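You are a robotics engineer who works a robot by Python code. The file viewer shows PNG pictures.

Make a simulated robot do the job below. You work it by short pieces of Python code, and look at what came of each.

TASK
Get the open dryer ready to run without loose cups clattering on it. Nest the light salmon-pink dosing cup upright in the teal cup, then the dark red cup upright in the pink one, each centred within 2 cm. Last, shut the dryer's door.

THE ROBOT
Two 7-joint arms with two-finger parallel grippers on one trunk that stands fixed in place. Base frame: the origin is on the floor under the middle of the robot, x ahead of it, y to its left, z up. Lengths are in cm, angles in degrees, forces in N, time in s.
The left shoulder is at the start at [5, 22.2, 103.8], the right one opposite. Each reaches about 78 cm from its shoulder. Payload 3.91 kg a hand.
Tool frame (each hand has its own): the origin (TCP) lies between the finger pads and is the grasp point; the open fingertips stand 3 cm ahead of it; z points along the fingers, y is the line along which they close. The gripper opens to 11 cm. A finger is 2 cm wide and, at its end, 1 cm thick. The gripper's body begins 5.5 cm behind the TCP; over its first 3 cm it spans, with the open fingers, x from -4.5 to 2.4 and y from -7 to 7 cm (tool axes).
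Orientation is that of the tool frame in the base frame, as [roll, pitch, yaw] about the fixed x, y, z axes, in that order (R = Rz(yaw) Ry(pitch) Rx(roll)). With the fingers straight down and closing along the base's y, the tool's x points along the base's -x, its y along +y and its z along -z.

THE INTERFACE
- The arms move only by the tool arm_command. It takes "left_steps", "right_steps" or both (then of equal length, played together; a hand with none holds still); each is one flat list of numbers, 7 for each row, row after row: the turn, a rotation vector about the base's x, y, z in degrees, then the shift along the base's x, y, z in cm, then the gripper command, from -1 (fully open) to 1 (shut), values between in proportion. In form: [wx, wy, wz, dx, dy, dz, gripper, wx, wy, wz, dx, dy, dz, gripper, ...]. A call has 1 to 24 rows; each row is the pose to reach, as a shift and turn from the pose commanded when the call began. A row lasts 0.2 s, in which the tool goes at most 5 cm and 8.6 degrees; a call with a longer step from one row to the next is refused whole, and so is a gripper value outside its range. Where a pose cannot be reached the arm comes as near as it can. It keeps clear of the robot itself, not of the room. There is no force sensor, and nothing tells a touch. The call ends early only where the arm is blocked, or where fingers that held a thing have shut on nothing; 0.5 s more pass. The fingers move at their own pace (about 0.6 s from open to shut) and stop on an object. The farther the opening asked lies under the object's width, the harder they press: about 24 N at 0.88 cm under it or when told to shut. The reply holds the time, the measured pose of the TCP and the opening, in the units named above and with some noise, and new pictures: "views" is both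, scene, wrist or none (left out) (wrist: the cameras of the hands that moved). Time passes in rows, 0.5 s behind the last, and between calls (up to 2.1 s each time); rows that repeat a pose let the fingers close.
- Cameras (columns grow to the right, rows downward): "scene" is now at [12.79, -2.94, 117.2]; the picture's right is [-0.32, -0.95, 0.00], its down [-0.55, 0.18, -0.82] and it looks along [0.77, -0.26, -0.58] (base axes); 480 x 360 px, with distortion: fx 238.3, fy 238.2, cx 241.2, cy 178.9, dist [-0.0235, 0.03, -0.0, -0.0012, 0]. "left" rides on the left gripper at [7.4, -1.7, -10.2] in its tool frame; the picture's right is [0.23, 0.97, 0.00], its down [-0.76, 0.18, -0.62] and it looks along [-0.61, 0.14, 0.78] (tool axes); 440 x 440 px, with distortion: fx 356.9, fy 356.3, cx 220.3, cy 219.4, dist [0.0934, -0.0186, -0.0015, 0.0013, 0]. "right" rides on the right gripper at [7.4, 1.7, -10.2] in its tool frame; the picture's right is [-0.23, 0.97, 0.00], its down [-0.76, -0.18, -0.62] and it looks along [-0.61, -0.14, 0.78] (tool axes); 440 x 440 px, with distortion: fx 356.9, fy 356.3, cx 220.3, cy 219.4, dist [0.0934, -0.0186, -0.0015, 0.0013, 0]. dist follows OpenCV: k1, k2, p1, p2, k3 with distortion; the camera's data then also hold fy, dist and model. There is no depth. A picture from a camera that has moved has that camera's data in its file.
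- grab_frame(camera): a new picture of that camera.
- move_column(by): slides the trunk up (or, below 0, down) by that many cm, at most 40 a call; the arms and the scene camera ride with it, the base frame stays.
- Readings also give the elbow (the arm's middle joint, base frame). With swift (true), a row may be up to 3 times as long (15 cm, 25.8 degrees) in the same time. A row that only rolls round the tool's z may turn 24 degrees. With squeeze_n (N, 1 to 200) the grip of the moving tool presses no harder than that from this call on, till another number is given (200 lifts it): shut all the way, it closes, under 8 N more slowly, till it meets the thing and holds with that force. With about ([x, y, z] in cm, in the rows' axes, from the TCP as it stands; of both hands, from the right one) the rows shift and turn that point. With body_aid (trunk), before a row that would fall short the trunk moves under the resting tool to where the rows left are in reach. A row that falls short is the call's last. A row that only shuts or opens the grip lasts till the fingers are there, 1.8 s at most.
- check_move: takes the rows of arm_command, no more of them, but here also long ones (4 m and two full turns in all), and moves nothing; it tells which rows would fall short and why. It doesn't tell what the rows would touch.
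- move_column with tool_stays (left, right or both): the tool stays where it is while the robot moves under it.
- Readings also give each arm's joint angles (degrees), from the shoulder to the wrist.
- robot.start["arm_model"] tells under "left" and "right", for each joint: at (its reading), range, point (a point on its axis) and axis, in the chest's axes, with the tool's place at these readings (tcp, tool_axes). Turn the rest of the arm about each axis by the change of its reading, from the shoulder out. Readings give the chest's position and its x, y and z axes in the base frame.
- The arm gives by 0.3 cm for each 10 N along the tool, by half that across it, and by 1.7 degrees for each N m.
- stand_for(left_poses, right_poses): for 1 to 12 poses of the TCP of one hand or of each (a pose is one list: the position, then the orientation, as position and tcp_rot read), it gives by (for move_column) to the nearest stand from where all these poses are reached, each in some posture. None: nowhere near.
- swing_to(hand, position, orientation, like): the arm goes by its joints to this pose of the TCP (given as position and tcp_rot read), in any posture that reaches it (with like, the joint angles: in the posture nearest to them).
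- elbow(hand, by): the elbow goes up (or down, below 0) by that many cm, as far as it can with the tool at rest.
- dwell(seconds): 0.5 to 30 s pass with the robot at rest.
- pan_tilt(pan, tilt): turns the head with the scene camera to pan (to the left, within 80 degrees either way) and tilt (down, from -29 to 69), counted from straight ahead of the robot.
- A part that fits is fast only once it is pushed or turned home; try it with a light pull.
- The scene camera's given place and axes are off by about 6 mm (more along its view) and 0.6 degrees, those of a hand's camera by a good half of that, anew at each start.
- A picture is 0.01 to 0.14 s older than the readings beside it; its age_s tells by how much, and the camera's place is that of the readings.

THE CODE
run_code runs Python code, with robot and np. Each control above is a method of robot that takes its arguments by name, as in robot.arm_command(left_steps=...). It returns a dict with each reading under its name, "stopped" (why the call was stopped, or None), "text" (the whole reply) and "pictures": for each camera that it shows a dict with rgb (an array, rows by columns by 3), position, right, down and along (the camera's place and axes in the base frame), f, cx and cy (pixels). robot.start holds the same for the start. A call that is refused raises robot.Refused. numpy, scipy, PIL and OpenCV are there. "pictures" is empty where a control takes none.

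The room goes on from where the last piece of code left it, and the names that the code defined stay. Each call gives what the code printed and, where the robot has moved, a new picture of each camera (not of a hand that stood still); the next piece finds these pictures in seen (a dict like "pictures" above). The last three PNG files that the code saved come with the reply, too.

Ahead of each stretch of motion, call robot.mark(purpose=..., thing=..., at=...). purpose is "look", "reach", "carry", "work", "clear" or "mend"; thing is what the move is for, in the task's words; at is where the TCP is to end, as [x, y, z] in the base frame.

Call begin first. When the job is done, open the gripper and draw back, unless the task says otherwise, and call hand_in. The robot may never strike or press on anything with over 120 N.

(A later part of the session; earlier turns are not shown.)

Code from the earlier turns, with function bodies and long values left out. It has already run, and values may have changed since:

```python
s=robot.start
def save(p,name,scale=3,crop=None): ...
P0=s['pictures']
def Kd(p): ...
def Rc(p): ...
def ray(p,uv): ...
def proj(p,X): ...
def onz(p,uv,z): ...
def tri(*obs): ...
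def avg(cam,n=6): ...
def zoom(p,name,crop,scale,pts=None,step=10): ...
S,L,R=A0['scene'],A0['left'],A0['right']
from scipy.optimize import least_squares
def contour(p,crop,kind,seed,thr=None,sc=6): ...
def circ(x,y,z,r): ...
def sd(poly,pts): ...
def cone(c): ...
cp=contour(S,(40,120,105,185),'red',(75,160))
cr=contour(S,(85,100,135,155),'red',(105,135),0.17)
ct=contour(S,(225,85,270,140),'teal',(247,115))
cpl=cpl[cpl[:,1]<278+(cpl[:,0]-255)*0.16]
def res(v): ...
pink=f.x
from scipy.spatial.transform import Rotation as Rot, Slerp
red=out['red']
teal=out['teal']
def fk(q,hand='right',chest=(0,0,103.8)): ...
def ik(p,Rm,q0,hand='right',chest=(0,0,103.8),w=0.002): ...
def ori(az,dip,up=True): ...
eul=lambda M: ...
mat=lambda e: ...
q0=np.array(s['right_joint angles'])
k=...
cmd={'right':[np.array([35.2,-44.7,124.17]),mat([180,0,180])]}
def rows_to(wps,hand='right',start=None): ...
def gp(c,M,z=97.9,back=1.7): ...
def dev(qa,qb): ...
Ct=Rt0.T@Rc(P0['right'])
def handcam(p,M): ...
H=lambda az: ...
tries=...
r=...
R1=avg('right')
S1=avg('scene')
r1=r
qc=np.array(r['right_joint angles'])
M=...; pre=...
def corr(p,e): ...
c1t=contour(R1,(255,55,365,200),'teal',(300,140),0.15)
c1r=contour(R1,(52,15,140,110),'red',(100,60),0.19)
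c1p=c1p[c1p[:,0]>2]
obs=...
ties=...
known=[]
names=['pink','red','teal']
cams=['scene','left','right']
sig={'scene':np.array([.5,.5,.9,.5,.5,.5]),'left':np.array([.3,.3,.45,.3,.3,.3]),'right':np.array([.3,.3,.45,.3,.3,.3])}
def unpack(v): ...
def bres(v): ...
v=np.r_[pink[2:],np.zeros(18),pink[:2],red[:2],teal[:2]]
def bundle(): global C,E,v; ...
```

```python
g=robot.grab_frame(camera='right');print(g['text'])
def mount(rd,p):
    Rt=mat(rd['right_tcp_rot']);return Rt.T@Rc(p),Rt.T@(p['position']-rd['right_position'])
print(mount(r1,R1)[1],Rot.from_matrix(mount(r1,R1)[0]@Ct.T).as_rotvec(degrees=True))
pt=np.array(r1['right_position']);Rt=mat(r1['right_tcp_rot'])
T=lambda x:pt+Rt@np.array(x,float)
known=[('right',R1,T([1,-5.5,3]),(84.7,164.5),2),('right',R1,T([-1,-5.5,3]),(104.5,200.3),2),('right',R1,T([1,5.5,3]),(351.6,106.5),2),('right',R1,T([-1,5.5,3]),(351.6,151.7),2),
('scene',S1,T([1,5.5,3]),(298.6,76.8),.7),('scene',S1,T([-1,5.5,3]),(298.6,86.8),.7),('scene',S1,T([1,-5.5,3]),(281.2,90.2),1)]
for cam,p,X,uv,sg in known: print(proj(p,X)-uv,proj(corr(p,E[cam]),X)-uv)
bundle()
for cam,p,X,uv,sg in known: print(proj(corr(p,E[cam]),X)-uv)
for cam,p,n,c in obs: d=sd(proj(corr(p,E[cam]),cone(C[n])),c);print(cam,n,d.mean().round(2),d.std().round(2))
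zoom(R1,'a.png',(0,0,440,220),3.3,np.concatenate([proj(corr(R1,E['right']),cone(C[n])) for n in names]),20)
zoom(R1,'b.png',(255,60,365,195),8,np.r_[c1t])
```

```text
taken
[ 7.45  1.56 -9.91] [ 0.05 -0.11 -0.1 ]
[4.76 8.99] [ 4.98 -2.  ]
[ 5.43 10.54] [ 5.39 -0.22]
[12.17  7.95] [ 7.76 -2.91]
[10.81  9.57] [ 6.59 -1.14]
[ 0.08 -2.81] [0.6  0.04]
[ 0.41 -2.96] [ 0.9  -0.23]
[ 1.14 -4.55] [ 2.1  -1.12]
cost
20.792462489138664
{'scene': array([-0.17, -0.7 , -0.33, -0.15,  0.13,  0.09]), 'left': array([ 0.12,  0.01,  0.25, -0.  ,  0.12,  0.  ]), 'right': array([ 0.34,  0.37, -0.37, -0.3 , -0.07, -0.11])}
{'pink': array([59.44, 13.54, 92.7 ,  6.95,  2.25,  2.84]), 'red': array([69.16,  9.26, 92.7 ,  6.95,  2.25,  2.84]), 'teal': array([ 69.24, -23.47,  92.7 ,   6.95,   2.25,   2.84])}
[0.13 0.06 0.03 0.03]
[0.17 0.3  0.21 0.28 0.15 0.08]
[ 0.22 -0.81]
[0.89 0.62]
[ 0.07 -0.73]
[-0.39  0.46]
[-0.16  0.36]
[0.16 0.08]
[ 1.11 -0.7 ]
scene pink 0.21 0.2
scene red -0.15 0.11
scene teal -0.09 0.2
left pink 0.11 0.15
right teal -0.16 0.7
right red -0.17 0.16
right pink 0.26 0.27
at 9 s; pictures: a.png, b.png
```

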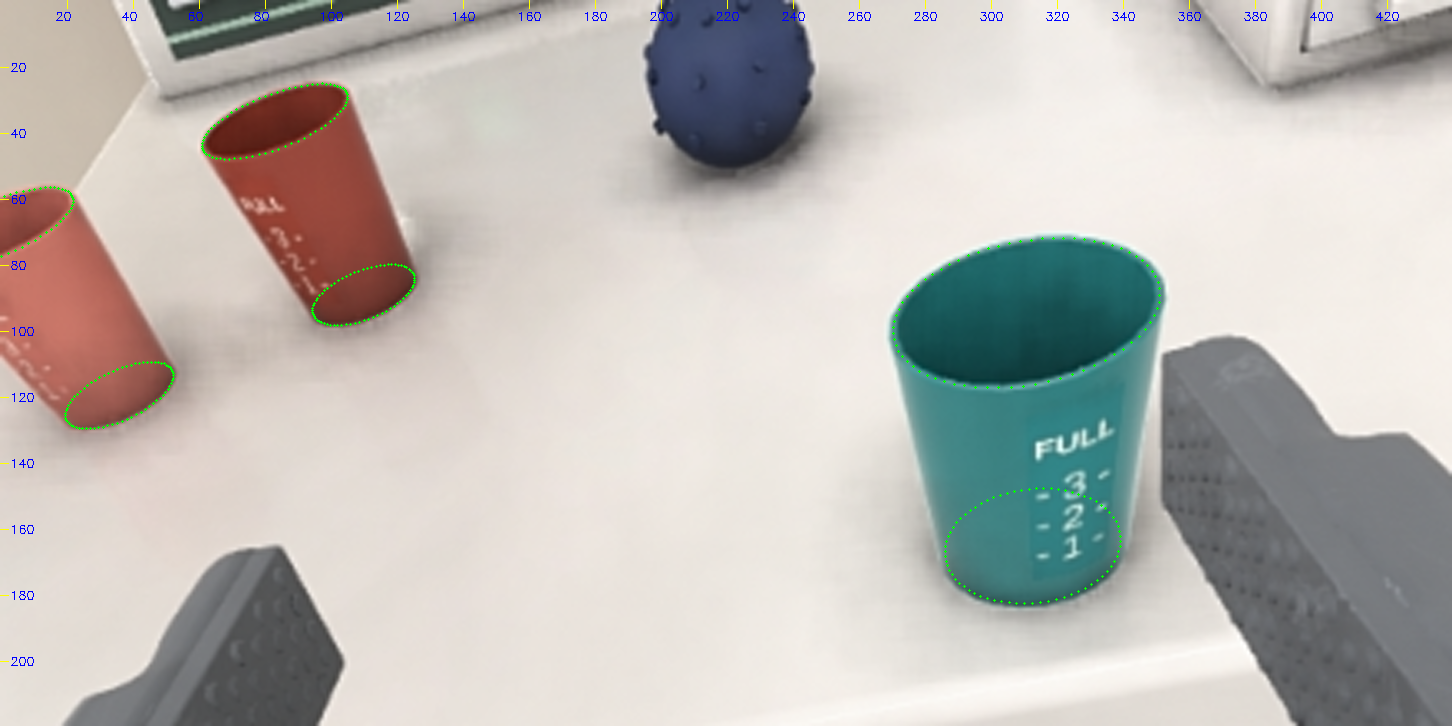

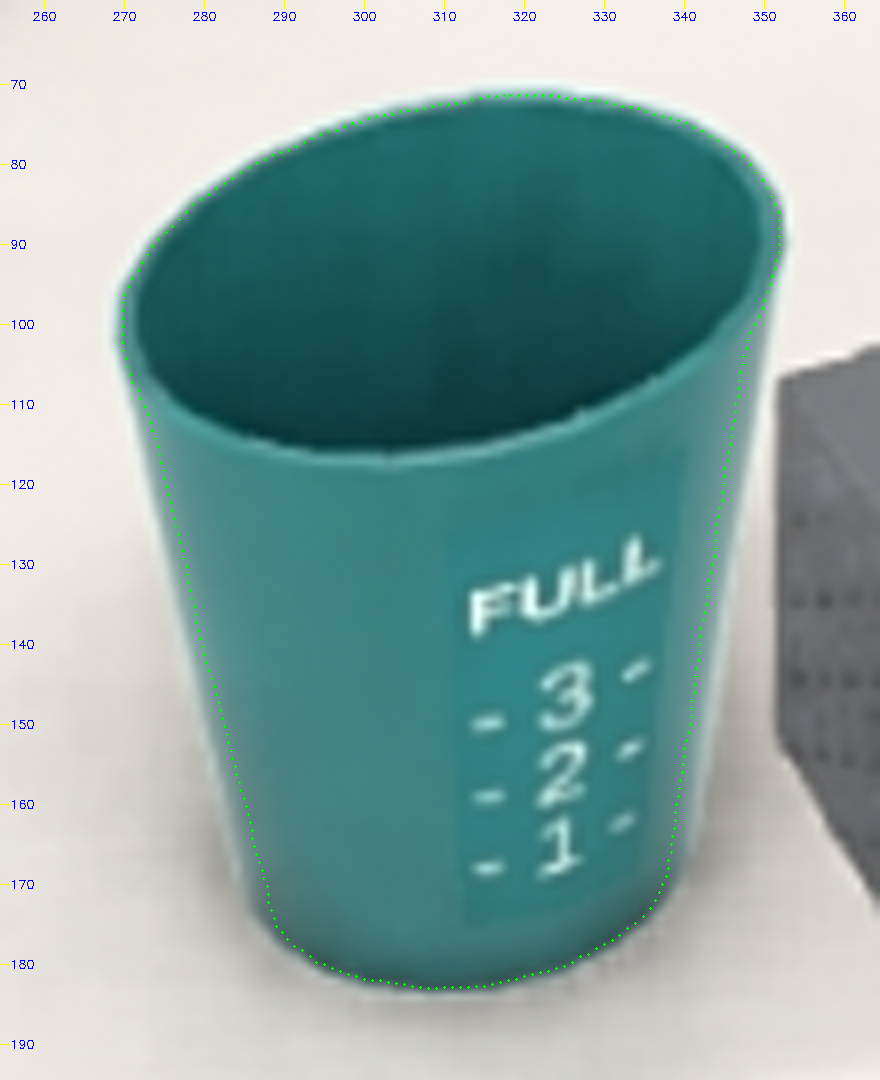

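```python
c1t=contour(R1,(255,55,365,200),'teal',(300,140),0.05)
c1t=c1t[c1t[:,0]<353.5];c1t=c1t[np.abs(sd(proj(corr(R1,E['right']),cone(C['teal'])),c1t))<3]
obs[4]=('right',R1,'teal',c1t);bundle()
print('last swing if straight',dev(q0,qc))
for t in np.linspace(0,1,9):
    a,b,c=fk(q0+(qc-q0)*t);print('  ',a.round(0),b[:,2].round(2),c[3].round(0),c[5].round(0))
cands=[]
for p in [(52,7,108),(52,0,110),(52,-8,110),(52,-15,110),(50,-20,110),(48,-12,110),(52,-22,108)]:
  for az,dip in [(45,10),(45,22),(60,15)]:
    for qq in [[100,35,-90,100,-110,40,30],[120,40,-120,100,-110,20,50],[100,35,-90,100,70,-40,-150],[130,40,-130,100,20,0,-85],[120,35,-115,100,50,-20,-110]]:
        q,e=ik(np.array(p,float),ori(az,dip),np.array(qq,float))
        if e<.05: cands.append((dev(qc,q),p,az,dip,q))
cands.sort(key=lambda c:c[0][0])
for c in cands:
    if c[0][1]>102.5: print(np.round(c[0],1),c[1:4],c[4].round(0))
```

```text
cost
16.727018510769046
{'scene': array([-0.33, -0.66, -0.71, -0.18,  0.24,  0.27]), 'left': array([ 0.2 ,  0.09, -0.12, -0.08,  0.2 , -0.  ]), 'right': array([ 0.37,  0.39, -0.24, -0.11, -0.16,  0.08])}
{'pink': array([59.62, 13.82, 92.77,  6.94,  2.32,  2.89]), 'red': array([69.36,  9.45, 92.77,  6.94,  2.32,  2.89]), 'teal': array([ 69.17, -23.5 ,  92.77,   6.94,   2.32,   2.89])}
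[0.12 0.06 0.03 0.03]
[0.17 0.3  0.21 0.28 0.14 0.08]
last swing if straight (np.float64(46.820777681962475), np.float64(99.58088106123711), np.float64(171.69177775155703))
   [ 35. -45. 124.] [ 0. -0. -1.] [ 20. -24. 129.] [ 35. -45. 143.]
   [ 31. -57. 108.] [-0.4   0.01 -0.92] [ 28. -31. 121.] [ 39. -58. 125.]
   [ 16. -66. 100.] [-0.78  0.05 -0.62] [ 30. -38. 110.] [ 31. -67. 111.]
   [  1. -68. 105.] [-0.98  0.14 -0.12] [ 26. -43. 101.] [ 19. -71. 107.]
   [ -5. -65. 121.] [-0.86  0.28  0.43] [ 18. -48.  96.] [ 11. -70. 112.]
   [  4. -57. 136.] [-0.41  0.45  0.79] [ 11. -51.  97.] [ 11. -66. 121.]
   [ 24. -48. 141.] [0.17 0.6  0.78] [  7. -52. 102.] [ 20. -59. 126.]
   [ 44. -38. 130.] [0.6  0.69 0.4 ] [  7. -52. 108.] [ 33. -51. 122.]
   [ 54. -30. 106.] [ 0.7   0.7  -0.17] [ 13. -50. 112.] [ 41. -43. 109.]
[  7.1 104.   32.4] ((48, -12, 110), 45, 22) [106.  61. -81. 119. -94.  41.  23.]
[  7.2 105.2  32.4] ((48, -12, 110), 60, 15) [ 87.  62. -64. 112. -69.  38. -13.]
[  7.3 102.6  33.3] ((48, -12, 110), 45, 10) [ 101.   65.  -82.  123. -110.   27.   33.]
[  7.7 105.4  33.6] ((48, -12, 110), 60, 15) [102.  64. -83. 112. -59.  31. -18.]
[  7.7 105.3  25.6] ((50, -20, 110), 45, 10) [ 93.  74. -75. 115. -75.  26.  -6.]
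[  7.7 104.   34.4] ((48, -12, 110), 45, 22) [ 130.   60. -110.  119.  -87.   29.   23.]
[  8.  105.6  25.9] ((50, -20, 110), 45, 22) [100.  70. -75. 111. -76.  43.  -2.]
[  8.1 103.9  32.5] ((52, -15, 110), 45, 22) [101.  61. -78. 109. -85.  41.   8.]
[  8.4 103.2  33.1] ((52, -15, 110), 45, 10) [ 98.  65. -81. 113. -92.  24.  12.]
[  8.4 104.5  25.2] ((52, -22, 108), 45, 10) [ 85.  73. -69. 110. -68.  27. -18.]
[  8.4 105.9  37.2] ((48, -12, 110), 45, 10) [ 147.   57. -137.  123.   22.   -6.  -85.]
[  8.5 105.9  26.5] ((50, -20, 110), 60, 15) [ 80.  67. -55. 102. -54.  47. -32.]
[  8.5 103.6  43.9] ((48, -12, 110), 45, 22) [ 159.   46. -147.  118.  -46.    8.   -6.]
[  8.6 105.1  27.6] ((50, -20, 110), 45, 10) [112.  74. -97. 115. -68.  21. -10.]
[  8.6 104.5  25.7] ((52, -22, 108), 45, 22) [ 95.  70. -74. 106. -72.  42. -10.]
[  8.7 105.4  27.7] ((50, -20, 110), 45, 22) [ 121.   70. -100.  111.  -68.   36.   -5.]
[  8.7 105.1  33. ] ((52, -15, 110), 60, 15) [ 82.  58. -57. 101. -64.  45. -24.]
[  8.7 103.3  41. ] ((52, -8, 110), 60, 15) [ 88.  51. -66. 103. -75.  38. -10.]
[  8.9 105.2  39.3] ((48, -12, 110), 60, 15) [ 149.   53. -143.  112.   15.   19.  -80.]
[  8.9 103.8  34.2] ((52, -15, 110), 45, 22) [ 121.   61. -102.  109.  -76.   31.    6.]
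[  8.9 105.9  36.6] ((48, -12, 110), 45, 10) [ 138.   61. -126.  123.   54.  -11. -120.]
[  9.1 105.9  28. ] ((50, -20, 110), 60, 15) [ 99.  70. -79. 102. -43.  42. -39.]
[  9.1 105.2  34. ] ((52, -15, 110), 60, 15) [ 96.  61. -76. 101. -53.  38. -30.]
[  9.1 103.5  41.8] ((52, -8, 110), 60, 15) [100.  53. -81. 103. -65.  30. -15.]
[  9.2 104.3  27. ] ((52, -22, 108), 45, 10) [102.  74. -89. 110. -59.  22. -23.]
[  9.3 105.5  26.7] ((52, -22, 108), 60, 15) [ 74.  65. -52.  97. -53.  50. -39.]
[  9.3 102.8  35.6] ((52, -15, 110), 45, 10) [ 120.   64. -107.  113.  -85.   15.   11.]
[  9.4 104.2  27.6] ((52, -22, 108), 45, 22) [115.  70. -98. 106. -64.  35. -14.]
[  9.5 104.1  35.5] ((50, -20, 110), 45, 22) [ 157.   59. -147.  111.  -33.   21.  -31.]
[  9.5 104.9  37.4] ((52, -15, 110), 45, 10) [ 144.   56. -139.  113.   19.    2.  -85.]
[  9.6 104.9  32.7] ((50, -20, 110), 45, 10) [ 154.   65. -147.  115.   -7.   10.  -62.]
[  9.6 104.9  32.7] ((50, -20, 110), 45, 10) [ 154.   65. -147.  115.   -7.   10.  -63.]
[  9.6 103.9  53.6] ((52, -8, 110), 45, 22) [ 154.   33. -147.  110.   28.    4.  -73.]
[  9.6 104.9  43.4] ((52, -8, 110), 45, 10) [ 135.   48. -126.  114.   21.   -9.  -83.]
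[  9.7 103.1  43.7] ((52, -15, 110), 45, 22) [ 154.   47. -147.  109.  -17.   13.  -40.]
[  9.8 105.9  37.6] ((48, -12, 110), 45, 10) [ 101.   65.  -82.  123.   70.  -27. -147.]
[  9.9 105.3  28.2] ((52, -22, 108), 60, 15) [ 93.  69. -77.  97. -40.  44. -47.]
[ 10.  105.9  43.5] ((52, -8, 110), 45, 10) [ 126.   52. -114.  114.   47.  -13. -114.]
[ 10.  103.8  47.4] ((52, -8, 110), 60, 15) [ 144.   40. -141.  103.   37.   20.  -96.]
[ 10.  103.9  45.5] ((52, -8, 110), 60, 15) [ 139.   44. -134.  103.   19.   17.  -81.]
[ 10.2 104.3  35.2] ((50, -20, 110), 60, 15) [ 150.   60. -147.  102.    7.   34.  -78.]
[ 10.2 104.3  35.2] ((50, -20, 110), 60, 15) [ 150.   60. -147.  102.    7.   34.  -78.]
[ 10.2 103.4  41.9] ((52, -15, 110), 60, 15) [ 147.   49. -147.  101.   24.   29.  -89.]
[ 10.2 103.7  40. ] ((52, -15, 110), 60, 15) [ 143.   52. -141.  101.   13.   27.  -80.]
[ 10.3 102.8  35.3] ((52, -22, 108), 45, 22) [ 152.   60. -147.  106.  -25.   22.  -43.]
[ 10.3 103.8  32.3] ((52, -22, 108), 45, 10) [ 149.   65. -147.  110.    9.   13.  -81.]
[ 10.3 103.8  32.3] ((52, -22, 108), 45, 10) [ 149.   65. -147.  110.    9.   13.  -81.]
[ 10.4 104.   62. ] ((52, 0, 110), 45, 22) [ 149.   22. -138.  106.   35.   -4.  -73.]
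[ 10.5 104.   53.9] ((52, 0, 110), 45, 10) [ 129.   35. -119.  112.   20.  -20.  -78.]
[ 10.6 104.1  55.2] ((52, 0, 110), 60, 15) [ 137.   31. -131.  102.   46.    9. -102.]
[ 10.6 103.6  54.4] ((52, 0, 110), 60, 15) [ 134.   34. -126.  102.   23.    7.  -81.]
[ 10.9 105.   55.1] ((52, 0, 110), 45, 10) [ 117.   39. -103.  112.   37.  -25. -104.]
[ 11.1 102.5  35.7] ((52, -22, 108), 60, 15) [ 145.   59. -147.   97.   11.   37.  -84.]
[ 11.1 102.7  35. ] ((52, -22, 108), 60, 15) [ 144.   60. -145.   97.    8.   37.  -82.]
[ 11.3 105.9  46.2] ((52, -8, 110), 45, 10) [  98.   54.  -80.  114.   63.  -28. -143.]
[ 11.6 102.8  70.2] ((52, 7, 108), 45, 22) [ 141.   13. -130.  102.   40.  -13.  -75.]
[ 11.8 105.9  43.1] ((48, -12, 110), 45, 22) [ 126.   61. -105.  118.   92.  -31. -157.]
[ 11.9 102.9  65.2] ((52, 7, 108), 60, 15) [ 125.   25. -117.   99.   51.   -3. -111.]
[ 11.9 105.9  39.6] ((52, -15, 110), 45, 10) [ 116.   65. -102.  113.   93.  -16. -169.]
[ 12.  105.9  58.2] ((52, 0, 110), 45, 22) [ 132.   33. -116.  106.   73.  -21. -126.]
[ 12.2 105.   58.4] ((52, 0, 110), 45, 10) [  93.   39.  -75.  112.   48.  -38. -130.]
[ 12.3 105.9  40.4] ((52, -15, 110), 45, 10) [  98.   65.  -81.  113.   88.  -24. -168.]
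[ 12.5 105.9  44.1] ((48, -12, 110), 45, 22) [ 106.   61.  -81.  118.   86.  -41. -157.]
[ 12.7 105.9  50.2] ((52, -8, 110), 45, 22) [ 124.   50. -106.  110.   88.  -27. -152.]
[ 12.9 103.5  68.5] ((52, 7, 108), 45, 22) [ 126.   22. -112.  102.   58.  -26. -109.]
[ 13.8 105.9  52.6] ((52, -8, 110), 45, 22) [ 105.   51.  -82.  110.   81.  -40. -155.]
[ 14.  105.7  62.9] ((52, 0, 110), 45, 22) [ 106.   37.  -83.  106.   69.  -43. -139.]
[ 14.4 102.7  72.2] ((52, 7, 108), 60, 15) [  98.   29.  -84.   99.   75.  -27. -156.]
[ 14.9 105.9  47. ] ((52, -15, 110), 45, 22) [ 105.   61.  -83.  109.   96.  -39. -172.]
[ 15.  105.9  47.3] ((52, -15, 110), 45, 22) [ 101.   61.  -78.  109.   95.  -41. -172.]
at 9 s; pictures: none, as the robot has not moved
```

```python
p=np.array([49,-13,110.5]);M=ori(50,17);q,e=ik(p,M,np.array([95,62,-74,116,-85,34,10.]));print(q,e,dev(qc,q))
for t in np.linspace(0,1,9):
    a,b,c=fk(qc+(q-qc)*t);print('  ',a.round(0),b[:,2].round(2),b[:,0].round(2),c[3].round(0),c[5].round(0))
assert dev(qc,q)[1]>104
robot.mark(purpose='reach',thing='light salmon-pink dosing cup',at=[58.3,12.8,99.9])
try:
    r=robot.swing_to(hand='right',position=p.tolist(),orientation=eul(M).tolist(),like=q.tolist());print(r['text'])
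    cmd['right']=[p,M]
except robot.Refused as ex: print('refused',ex)
```

```text
[ 96.7   62.93 -73.18 114.93 -84.55  36.46   7.37] 9.041609181459222e-05 (np.float64(7.25737258695476), np.float64(104.63711285451294), np.float64(31.846640725229577))
   [ 54. -30. 106.] [ 0.7   0.7  -0.17] [0.12 0.12 0.98] [ 13. -50. 112.] [ 41. -43. 109.]
   [ 52. -34. 106.] [ 0.74  0.65 -0.19] [0.16 0.1  0.98] [  9. -51. 111.] [ 38. -46. 110.]
   [ 50. -36. 106.] [ 0.76  0.63 -0.18] [0.2  0.05 0.98] [  7. -52. 108.] [ 36. -48. 109.]
   [ 49. -35. 105.] [ 0.75  0.63 -0.18] [ 0.24 -0.01  0.97] [  7. -52. 105.] [ 35. -47. 108.]
   [ 49. -33. 105.] [ 0.73  0.66 -0.17] [ 0.27 -0.04  0.96] [  8. -52. 103.] [ 36. -45. 108.]
   [ 50. -29. 105.] [ 0.69  0.7  -0.18] [ 0.29 -0.04  0.96] [ 10. -51. 101.] [ 37. -42. 108.]
   [ 50. -23. 106.] [ 0.64  0.74 -0.2 ] [0.28 0.02 0.96] [ 14. -51. 101.] [ 38. -37. 110.]
   [ 50. -18. 108.] [ 0.61  0.75 -0.24] [0.25 0.11 0.96] [ 17. -49. 103.] [ 38. -32. 113.]
   [ 49. -13. 110.] [ 0.61  0.73 -0.29] [0.19 0.22 0.96] [ 20. -48. 106.] [ 37. -27. 116.]
time_s: 14.4
left_position: [34.14, 0.02, 122.44]
left_tcp_rot: [-179.9, 0.0, -180.0]
left_finger_gap: 10.99
left_joint angles: [143.7, 4.9, -92.7, 61.0, 139.0, -115.1, 66.3]
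left_elbow: [22.91, 22.77, 128.11]
right_position: [48.95, -12.92, 110.39]
right_tcp_rot: [179.8, -73.1, 50.0]
right_finger_gap: 10.99
right_joint angles: [98.4, 63.2, -75.4, 115.1, -84.3, 35.4, 7.6]
right_elbow: [20.03, -47.9, 106.81]
trunk travel left (down, up): [-28.0, 20.2]
chest position: [-0.08, -0.08, 103.9]
chest axes: [[1.0, 0.0, 0.0], [0.0, 1.0, 0.0001], [0.0, -0.0001, 1.0]]
head pan, tilt: [-18.5, 35.3]
at 14 s; pictures: scene, right
```

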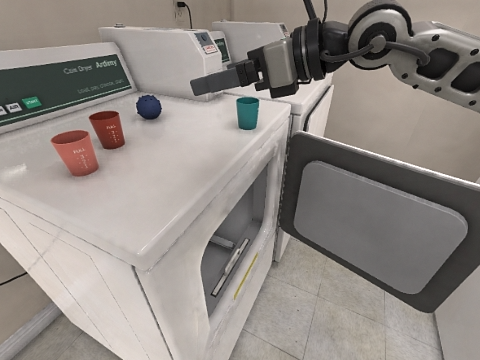

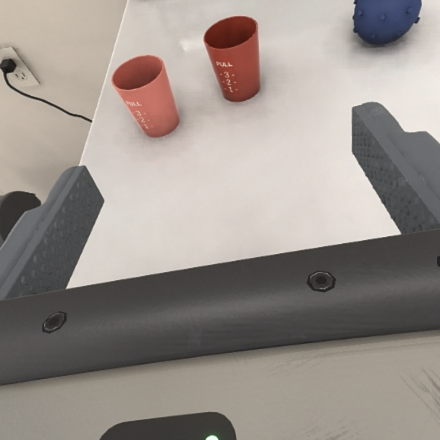

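```python
R2=avg('right');S2=avg('scene');r2=r
print(mount(r2,R2)[1])
def auto(cam,p,n,thr=None,tol=3,model=None):
    m=cone(C[n]) if model is None else model
    uv=proj(corr(p,E[cam]),m);h,w=p['rgb'].shape[:2]
    lo=np.maximum(uv.min(0)-14,0).astype(int);hi=np.minimum(uv.max(0)+14,[w,h]).astype(int)
    c=contour(p,(*lo,*hi),'teal' if n=='teal' else 'red',uv.mean(0),thr or {'teal':.06,'red':.16,'pink':.14}[n])
    d=sd(uv,c);print(n,'pre',d.mean().round(2),d.std().round(2),d.min().round(1),d.max().round(1))
    return c[np.abs(d)<tol]
for n in ['pink','red']: obs.append(('right',R2,n,auto('right',R2,n,tol=8)))
bundle()
def show(p,cam,name,crop=(0,0,440,300),sc=3,ns=names): zoom(p,name,crop,sc,np.concatenate([proj(corr(p,E[cam]),cone(C[n])) for n in ns]),20)
show(R2,'right','a.png',(90,0,290,150),6)
def path(wps,g,start=None,vmax=4.0,wmax=7.0,n=None,g0=None):
    # smooth path through waypoints (p,M); returns list of (p,M,g)
    from scipy.interpolate import PchipInterpolator
    p0,R0=start if start else cmd['right']
    P=np.array([p0]+[w[0] for w in wps],float);Rs=Rot.from_matrix([R0]+[w[1] for w in wps])
    d=np.maximum(np.linalg.norm(np.diff(P,axis=0),axis=1)/vmax,np.degrees((Rs[1:]*Rs[:-1].inv()).magnitude())/wmax)+1e-6
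    u=np.r_[0,np.cumsum(d)];n=n or int(np.ceil(u[-1]+1.2))
    w=np.ones(n)
    if n>=3:w[0]=.55;w[-1]=.4
    t=np.minimum(np.cumsum(w)/w.sum()*u[-1],u[-1]);f=PchipInterpolator(u,P);sl=Slerp(u,Rs)
    return [(f(x),sl(x).as_matrix(),g if g0 is None else g0+(g-g0)*x/u[-1]) for x in t]
def go(w,**k):
    global r
    r=robot.arm_command(right_steps=rows_to(w),**k);print(r['stopped'],r['right_position'],r['right_tcp_rot'],r['right_finger_gap'],r['right_joint angles'],r['right_elbow'],r['chest position'])
    if r['stopped']: print(r['text'])
    else: cmd['right']=[np.array(w[-1][0]),w[-1][1]]
    return r
G=lambda gap:1-2*gap/11
DIP=18
def gpos(c,M): return np.array([c[0],c[1],c[2]+c[3]-0.4])-M[:,2]*1.6
Mp=ori(40,DIP);Mt=ori(35,DIP);Mr=ori(35,DIP)
pg=gpos(C['pink'],Mp);tg=gpos(C['teal'],Mt);rgp=gpos(C['red'],Mr);print(pg,tg,rgp)
w=[(pg-H(40)*7+[0,0,3],Mp,0),(pg,Mp,0),(pg+[0,0,9],Mp,0),(tg+[0,0,10.5],Mt,0),(tg+[0,0,2],Mt,0),(tg-H(35)*7+[0,0,6],Mt,0),(rgp-H(35)*7+[0,0,3],Mr,0),(rgp,Mr,0),(rgp+[0,0,5],Mr,0),(tg+[0,0,10.5],Mt,0)]
print(robot.check_move(right_steps=rows_to(w))['text'])
```

```text
[  7.54   1.87 -10.  ]
pink pre 0.02 0.48 -0.7 0.7
red pre -0.27 0.73 -1.5 0.8
cost
18.511733746634278
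{'scene': array([-0.33, -0.57, -0.93, -0.17,  0.17,  0.24]), 'left': array([ 0.3 ,  0.1 , -0.18, -0.1 ,  0.29, -0.02]), 'right': array([ 0.36,  0.42, -0.28, -0.06, -0.12,  0.06])}
{'pink': array([59.67, 14.04, 92.68,  6.98,  2.33,  2.9 ]), 'red': array([69.47,  9.69, 92.68,  6.98,  2.33,  2.9 ]), 'teal': array([ 69.27, -23.46,  92.68,   6.98,   2.33,   2.9 ])}
[0.08 0.04 0.02 0.02]
[0.09 0.09 0.11 0.09 0.09 0.06]
[58.5  13.07 99.76] [ 68.03 -24.33  99.76] [68.23  8.82 99.76]
every row is in reach
at 14 s; pictures: scene, a.png
```

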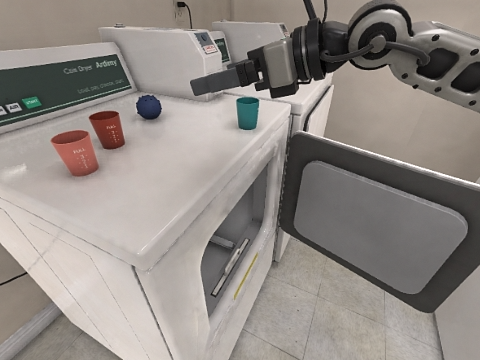

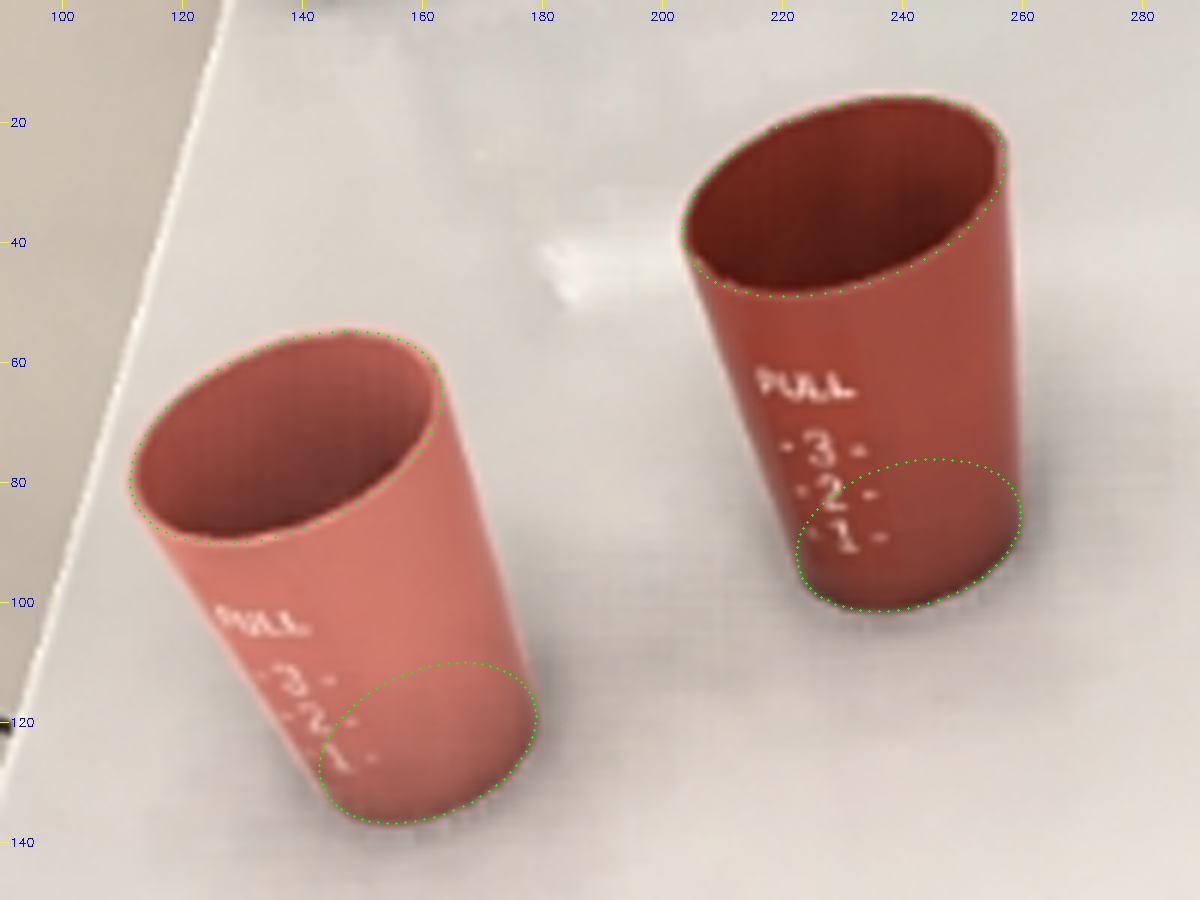

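```python
robot.mark(purpose='reach',thing='light salmon-pink dosing cup',at=pg.tolist())
w=path([(pg-H(40)*7.5+[0,0,3],Mp),(pg-H(40)*3.5+[0,0,1.2],Mp),(pg,Mp)],G(8.8),g0=-1,vmax=3.6)
for x in w: print(x[0])
go(w,views='both');
```

```text
[ 49.03 -10.74 109.96]
[ 49.22  -6.89 108.92]
[ 49.6   -3.35 107.81]
[ 50.14  -0.1  106.64]
[ 50.84   2.87 105.41]
[ 51.7    5.6  104.15]
[ 52.69   8.09 102.85]
[ 54.93  10.16 101.41]
[ 57.49  12.21 100.18]
[58.5  13.07 99.76]
None [58.32, 13.17, 99.87] [-179.8, -71.9, 39.8] 8.8 [88.0, 10.1, -83.8, 84.1, -146.3, 40.9, 57.6] [34.27, -25.37, 102.84] [-0.09, -0.04, 103.78]
at 17 s; pictures: scene, right
```

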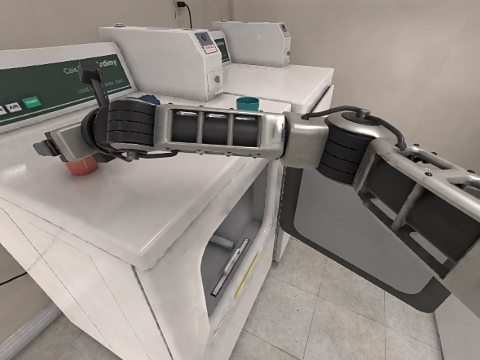

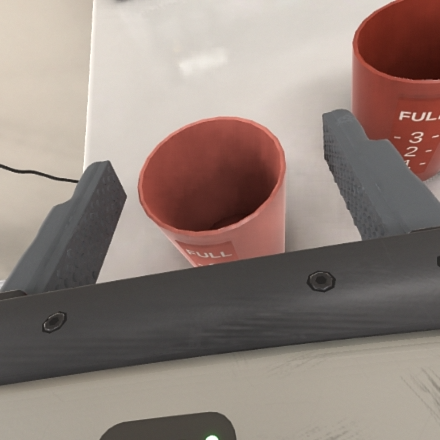

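```python
R3=avg('right');r3=r
print(mount(r3,R3)[1])
c=auto('right',R3,'pink',tol=9);c=c[c[:,1]<243]
obs.append(('right',R3,'pink',c));bundle()
show(R3,'right','a.png',(80,80,380,290),4)
MO=np.mean([mount(a,b)[1] for a,b in [(r1,R1),(r2,R2),(r3,R3)]],0)
MR=Rot.from_matrix([mount(a,b)[0] for a,b in [(r1,R1),(r2,R2),(r3,R3),(s,P0['right'])]]).mean().as_matrix()
def tool_from_cam(p,mo=None):
    Rt=Rc(p)@MR.T;return p['position']-Rt@(mount(r1,R1)[1] if mo is None else mo),Rt
pt,Rt=tool_from_cam(R3);print(pt,eul(Rt),cmd['right'][0])
k=C['pink'];print('rim centre in tool',Rt.T@(np.array([k[0],k[1],k[2]+k[3]])-pt))
```

```text
[ 7.38  1.89 -9.92]
pink pre -4.22 8.69 -33.1 2.4
cost
35.824166001726724
{'scene': array([-0.38, -0.45, -1.01, -0.11,  0.18,  0.23]), 'left': array([ 0.37,  0.1 , -0.16, -0.1 ,  0.34, -0.03]), 'right': array([ 0.37,  0.41, -0.31, -0.1 , -0.12,  0.05])}
{'pink': array([59.7 , 14.19, 92.59,  7.02,  2.31,  2.91]), 'red': array([69.53,  9.79, 92.59,  7.02,  2.31,  2.91]), 'teal': array([ 69.35, -23.42,  92.59,   7.02,   2.31,   2.91])}
[0.08 0.03 0.02 0.02]
[0.06 0.06 0.07 0.07 0.08 0.06]
Traceback (most recent call last):
  File "code22", line 5, in <module>
    show(R3,'right','a.png',(80,80,380,290),4)
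    ~~~~^^^^^^^^^^^^^^^^^^^^^^^^^^^^^^^^^^^^^^
  File "code20", line 12, in show
    def show(p,cam,name,crop=(0,0,440,300),sc=3,ns=names): zoom(p,name,crop,sc,np.concatenate([proj(corr(p,E[cam]),cone(C[n])) for n in ns]),20)
                                                           ~~~~^^^^^^^^^^^^^^^^^^^^^^^^^^^^^^^^^^^^^^^^^^^^^^^^^^^^^^^^^^^^^^^^^^^^^^^^^^^^^^^^^
  File "code2", line 41, in zoom
    for q in pts: cv2.circle(im,T(*q),1,(0,255,0),-1)
                  ~~~~~~~~~~^^^^^^^^^^^^^^^^^^^^^^^^^
cv2.error: OpenCV(4.12.0) :-1: error: (-5:Bad argument) in function 'circle'
> Overload resolution failed:
>  - Can't parse 'center'. Sequence item with index 0 has a wrong type
>  - Can't parse 'center'. Sequence item with index 0 has a wrong type
at 17 s; pictures: none, as the robot has not moved
```

```python
_z=zoom
def zoom(p,name,crop,scale,pts=None,step=10):
    if pts is not None: pts=np.array(pts);pts=pts[(np.abs(pts)<2000).all(1)]
    _z(p,name,crop,scale,pts,step)
show(R3,'right','a.png',(80,80,380,290),4)
zoom(R3,'b.png',(120,100,310,280),6,c)
MR=Rot.from_matrix([mount(a,b)[0] for a,b in [(r1,R1),(r2,R2),(r3,R3),(s,P0['right'])]]).mean().as_matrix()
def tool_from_cam(p,mo=None):
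    Rt=Rc(p)@MR.T;return p['position']-Rt@(mount(r1,R1)[1] if mo is None else mo),Rt
pt,Rt=tool_from_cam(R3);print(pt,eul(Rt),cmd['right'][0])
k=C['pink'];print('rim centre in tool',Rt.T@(np.array([k[0],k[1],k[2]+k[3]])-pt))
for p_,c_ in [(R1,[54,-30,106]),(R2,[49,-13,110.5])]: print(tool_from_cam(p_)[0]-c_,eul(tool_from_cam(p_)[1]))
```

```text
[58.51 12.9  99.81] [-179.79  -71.93   39.79] [58.5  13.07 99.76]
rim centre in tool [ 0.34 -0.22  1.72]
[ 0.11 -0.1  -0.07] [-179.42  -79.93   44.49]
[ 0.14 -0.17  0.  ] [179.69 -73.1   50.23]
at 17 s; pictures: a.png, b.png
```

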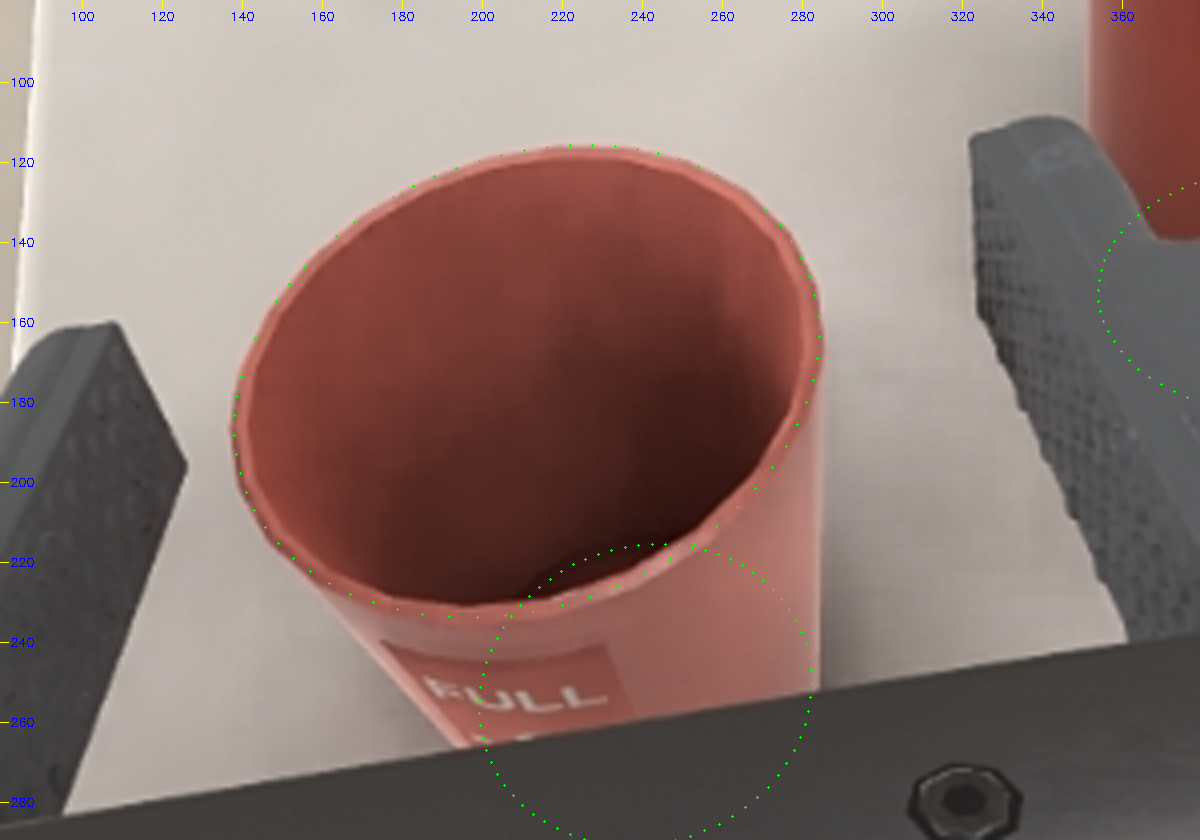

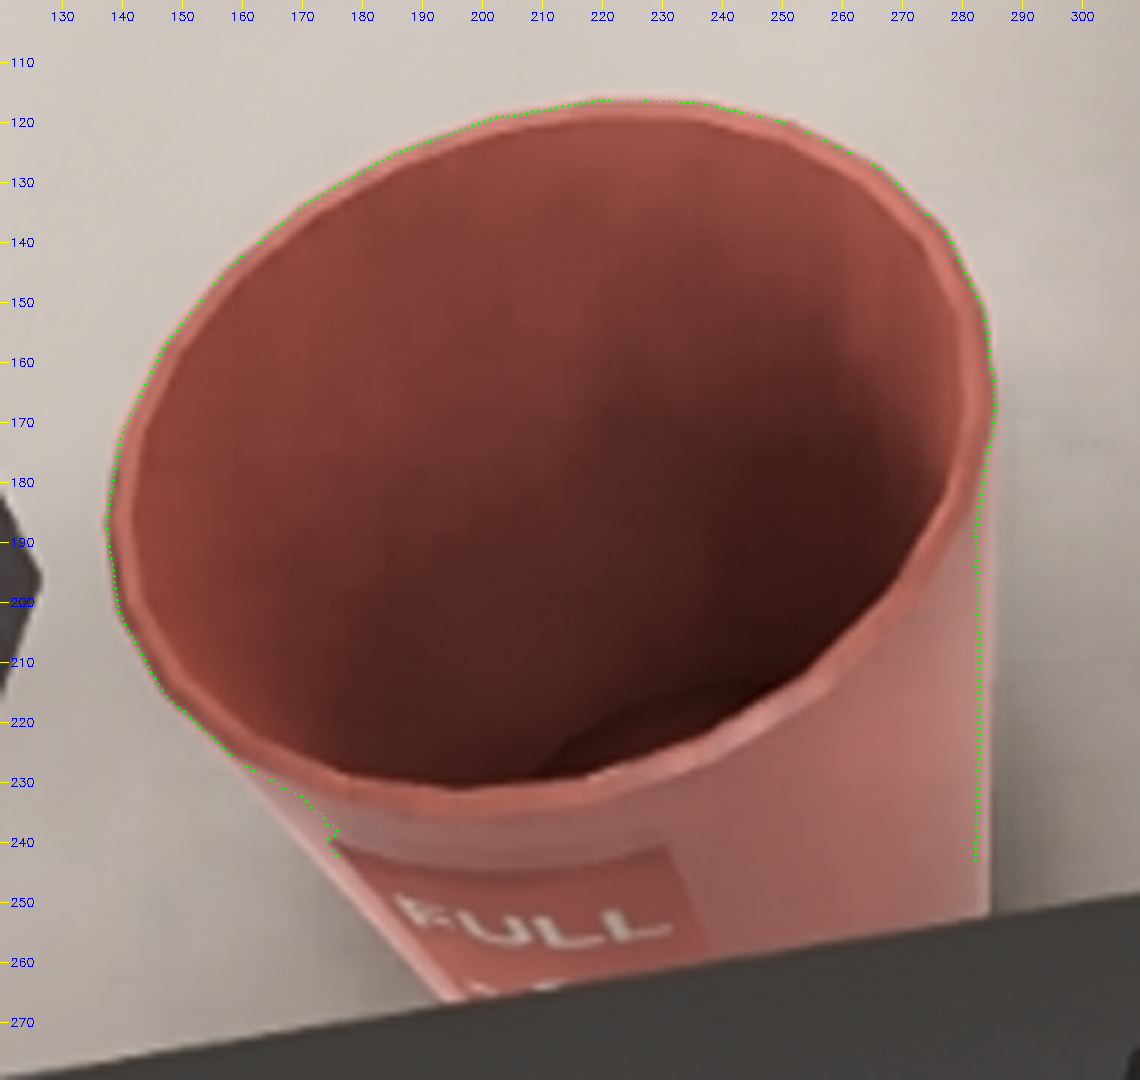

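```python
c=c[(c[:,1]<225)&~((c[:,0]>250)&(c[:,1]>172))];obs[-1]=('right',R3,'pink',c);bundle()
go([(cmd['right'][0],cmd['right'][1],1)],squeeze_n=12,views='wrist');
```

```text
cost
19.964172801588905
{'scene': array([-0.41, -0.53, -1.01, -0.15,  0.24,  0.21]), 'left': array([ 0.34,  0.09, -0.18, -0.09,  0.32, -0.02]), 'right': array([ 0.4 ,  0.41, -0.26, -0.07, -0.21,  0.02])}
{'pink': array([59.64, 14.11, 92.68,  6.99,  2.33,  2.9 ]), 'red': array([69.45,  9.74, 92.68,  6.99,  2.33,  2.9 ]), 'teal': array([ 69.27, -23.43,  92.68,   6.99,   2.33,   2.9 ])}
[0.08 0.04 0.02 0.02]
[0.06 0.06 0.08 0.07 0.08 0.06]
None [58.37, 13.15, 99.9] [-179.9, -71.9, 39.9] 5.78 [88.0, 10.1, -83.7, 84.0, -146.2, 40.9, 57.5] [34.27, -25.37, 102.84] [-0.09, -0.04, 103.77]
at 19 s; pictures: scene, right
```

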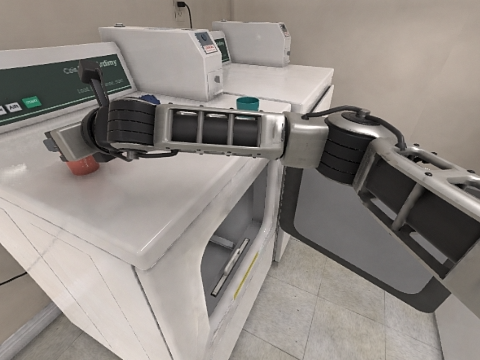

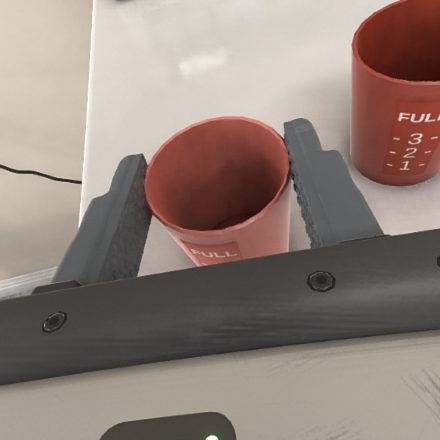

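```python
R4=avg('right',3)
Mt=ori(35,DIP);tg=gpos(C['teal'],Mt)
stop=np.array([62.0,-19.0,108.6])
uv=proj(corr(handcam(stop,Mt),E['right']),circ(*C['teal'][:2],99.67,2.9));print(uv.min(0),uv.max(0))
stop=np.array([60.5,-19.5,108.6])
uv=proj(corr(handcam(stop,Mt),E['right']),circ(*C['teal'][:2],99.67,2.9));print(uv.min(0),uv.max(0))
stop=np.array([59.5,-18.5,108.6])
uv=proj(corr(handcam(stop,Mt),E['right']),circ(*C['teal'][:2],99.67,2.9));print(uv.min(0),uv.max(0))
w=path([(pg+[0,0,3],Mp),(pg+[0.2,-6,7],Mp),(np.array([59,-5,108.4]),ori(37,DIP)),(stop,Mt)],1,vmax=3.6)
t=robot.check_move(right_steps=rows_to(w))['text'];print(t)
assert 'every row' in t
robot.mark(purpose='carry',thing='light salmon-pink dosing cup',at=(tg+[0,0,2.2]).tolist())
go(w,views='both');
```

```text
[318.51 172.9 ] [430.82 257.57]
[320.52 153.4 ] [428.82 232.08]
[342.73 145.64] [454.81 223.93]
every row is in reach
None [59.41, -18.62, 108.69] [-179.7, -72.3, 34.8] 5.78 [97.7, 56.8, -80.1, 97.7, -95.6, 34.0, 12.4] [22.86, -46.23, 106.35] [-0.07, 0.1, 103.96]
at 21 s; pictures: scene, right
```

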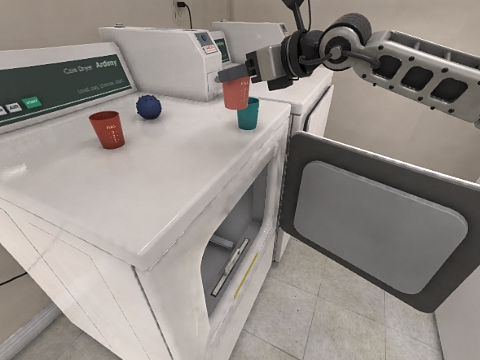

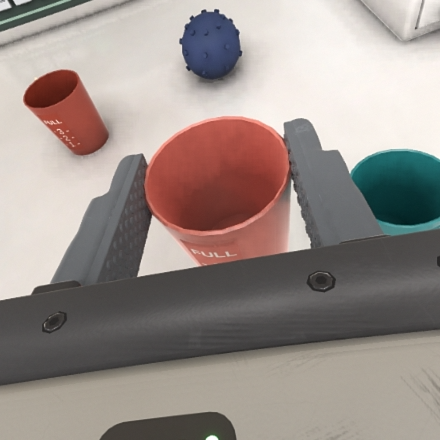

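```python
R5=avg('right');S5=avg('scene');r5=r
c=auto('right',R5,'red',tol=6);obs.append(('right',R5,'red',c))
c=contour(R5,(340,135,440,240),'teal',(400,190),.08);c=c[(c[:,0]<437)&(c[:,1]<172)&(c[:,0]>352)]
print(sd(proj(corr(R5,E['right']),cone(C['teal'])),c).round(1)[::6])
obs.append(('right',R5,'teal',c));bundle()
# held cup: rim centre + tilt
def cone2(u,dims=None):
    h,rb,rt=v[1:4];B=np.r_[circ(0,0,-h,rb),circ(0,0,0,rt)]
    return B@Rot.from_rotvec(np.radians([u[3],u[4],0])).as_matrix().T+u[:3]
def held(Rp,Sp,n,ymin=None):
    pt,Rt=tool_from_cam(Rp);u0=np.r_[pt+Rt@[.38,0,1.65],0,0]
    ch=auto('right',Rp,n,tol=7,model=cone2(u0));ch=ch[(ch[:,1]<222)&~((ch[:,0]>250)&(ch[:,1]>165))]
    cs=auto('scene',Sp,n,tol=3,model=cone2(u0));uv=proj(corr(Sp,E['scene']),cone2(u0));cs=cs[cs[:,1]>uv[:,1].min()+.38*np.ptp(uv[:,1])]
    f=least_squares(lambda u:np.r_[sd(proj(corr(Rp,E['right']),cone2(u)),ch)*np.sqrt(8/len(ch))/.7,sd(proj(corr(Sp,E['scene']),cone2(u)),cs)*np.sqrt(8/len(cs))/.4,u[3:]/3],u0)
    u=f.x;b=cone2(u)[:72].mean(0)
    print('rim',u,'in tool',Rt.T@(u[:3]-pt),'bottom',b,'cost',f.cost,'tool',pt,eul(Rt))
    return u,b
u,b=held(R5,S5,'pink')
zoom(S5,'a.png',(205,55,285,135),11,np.r_[proj(corr(S5,E['scene']),cone2(u)),proj(corr(S5,E['scene']),cone(C['teal']))])
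zoom(R5,'b.png',(120,100,440,290),4,np.r_[proj(corr(R5,E['right']),cone2(u)),proj(corr(R5,E['right']),cone(C['teal']))],20)
save(np.hstack([R4['rgb'][105:275,135:305],R5['rgb'][105:275,135:305]]),'c.png',4)
```

```text
red pre -0.02 0.71 -1.2 1.4
[2.4 2.5 2.6 2.7 3.1 3.  3.3 3.4 3.1 2.  2.1 2.3 2.5 2.4 2.4]
cost
34.456414966577825
{'scene': array([-0.16, -0.61, -0.89, -0.25, -0.09,  0.01]), 'left': array([ 0.35,  0.07, -0.28, -0.08,  0.33, -0.03]), 'right': array([ 0.38,  0.4 , -0.21, -0.07, -0.04, -0.06])}
{'pink': array([59.75, 14.2 , 92.49,  7.03,  2.34,  2.93]), 'red': array([69.64,  9.91, 92.49,  7.03,  2.34,  2.93]), 'teal': array([ 69.59, -23.29,  92.49,   7.03,   2.34,   2.93])}
[0.06 0.03 0.02 0.01]
[0.05 0.05 0.06 0.06 0.05 0.05]
pink pre -5.8 8.19 -33.4 1.0
pink pre -1.73 3.67 -12.3 0.9
rim [ 60.89 -17.61 108.48   0.33  -0.34] in tool [ 0.23 -0.01  1.79] bottom [ 60.93 -17.57 101.45] cost 3.031810525417742 tool [ 59.45 -18.65 108.8 ] [-179.54  -72.27   34.72]
at 21 s; pictures: a.png, b.png, c.png
```

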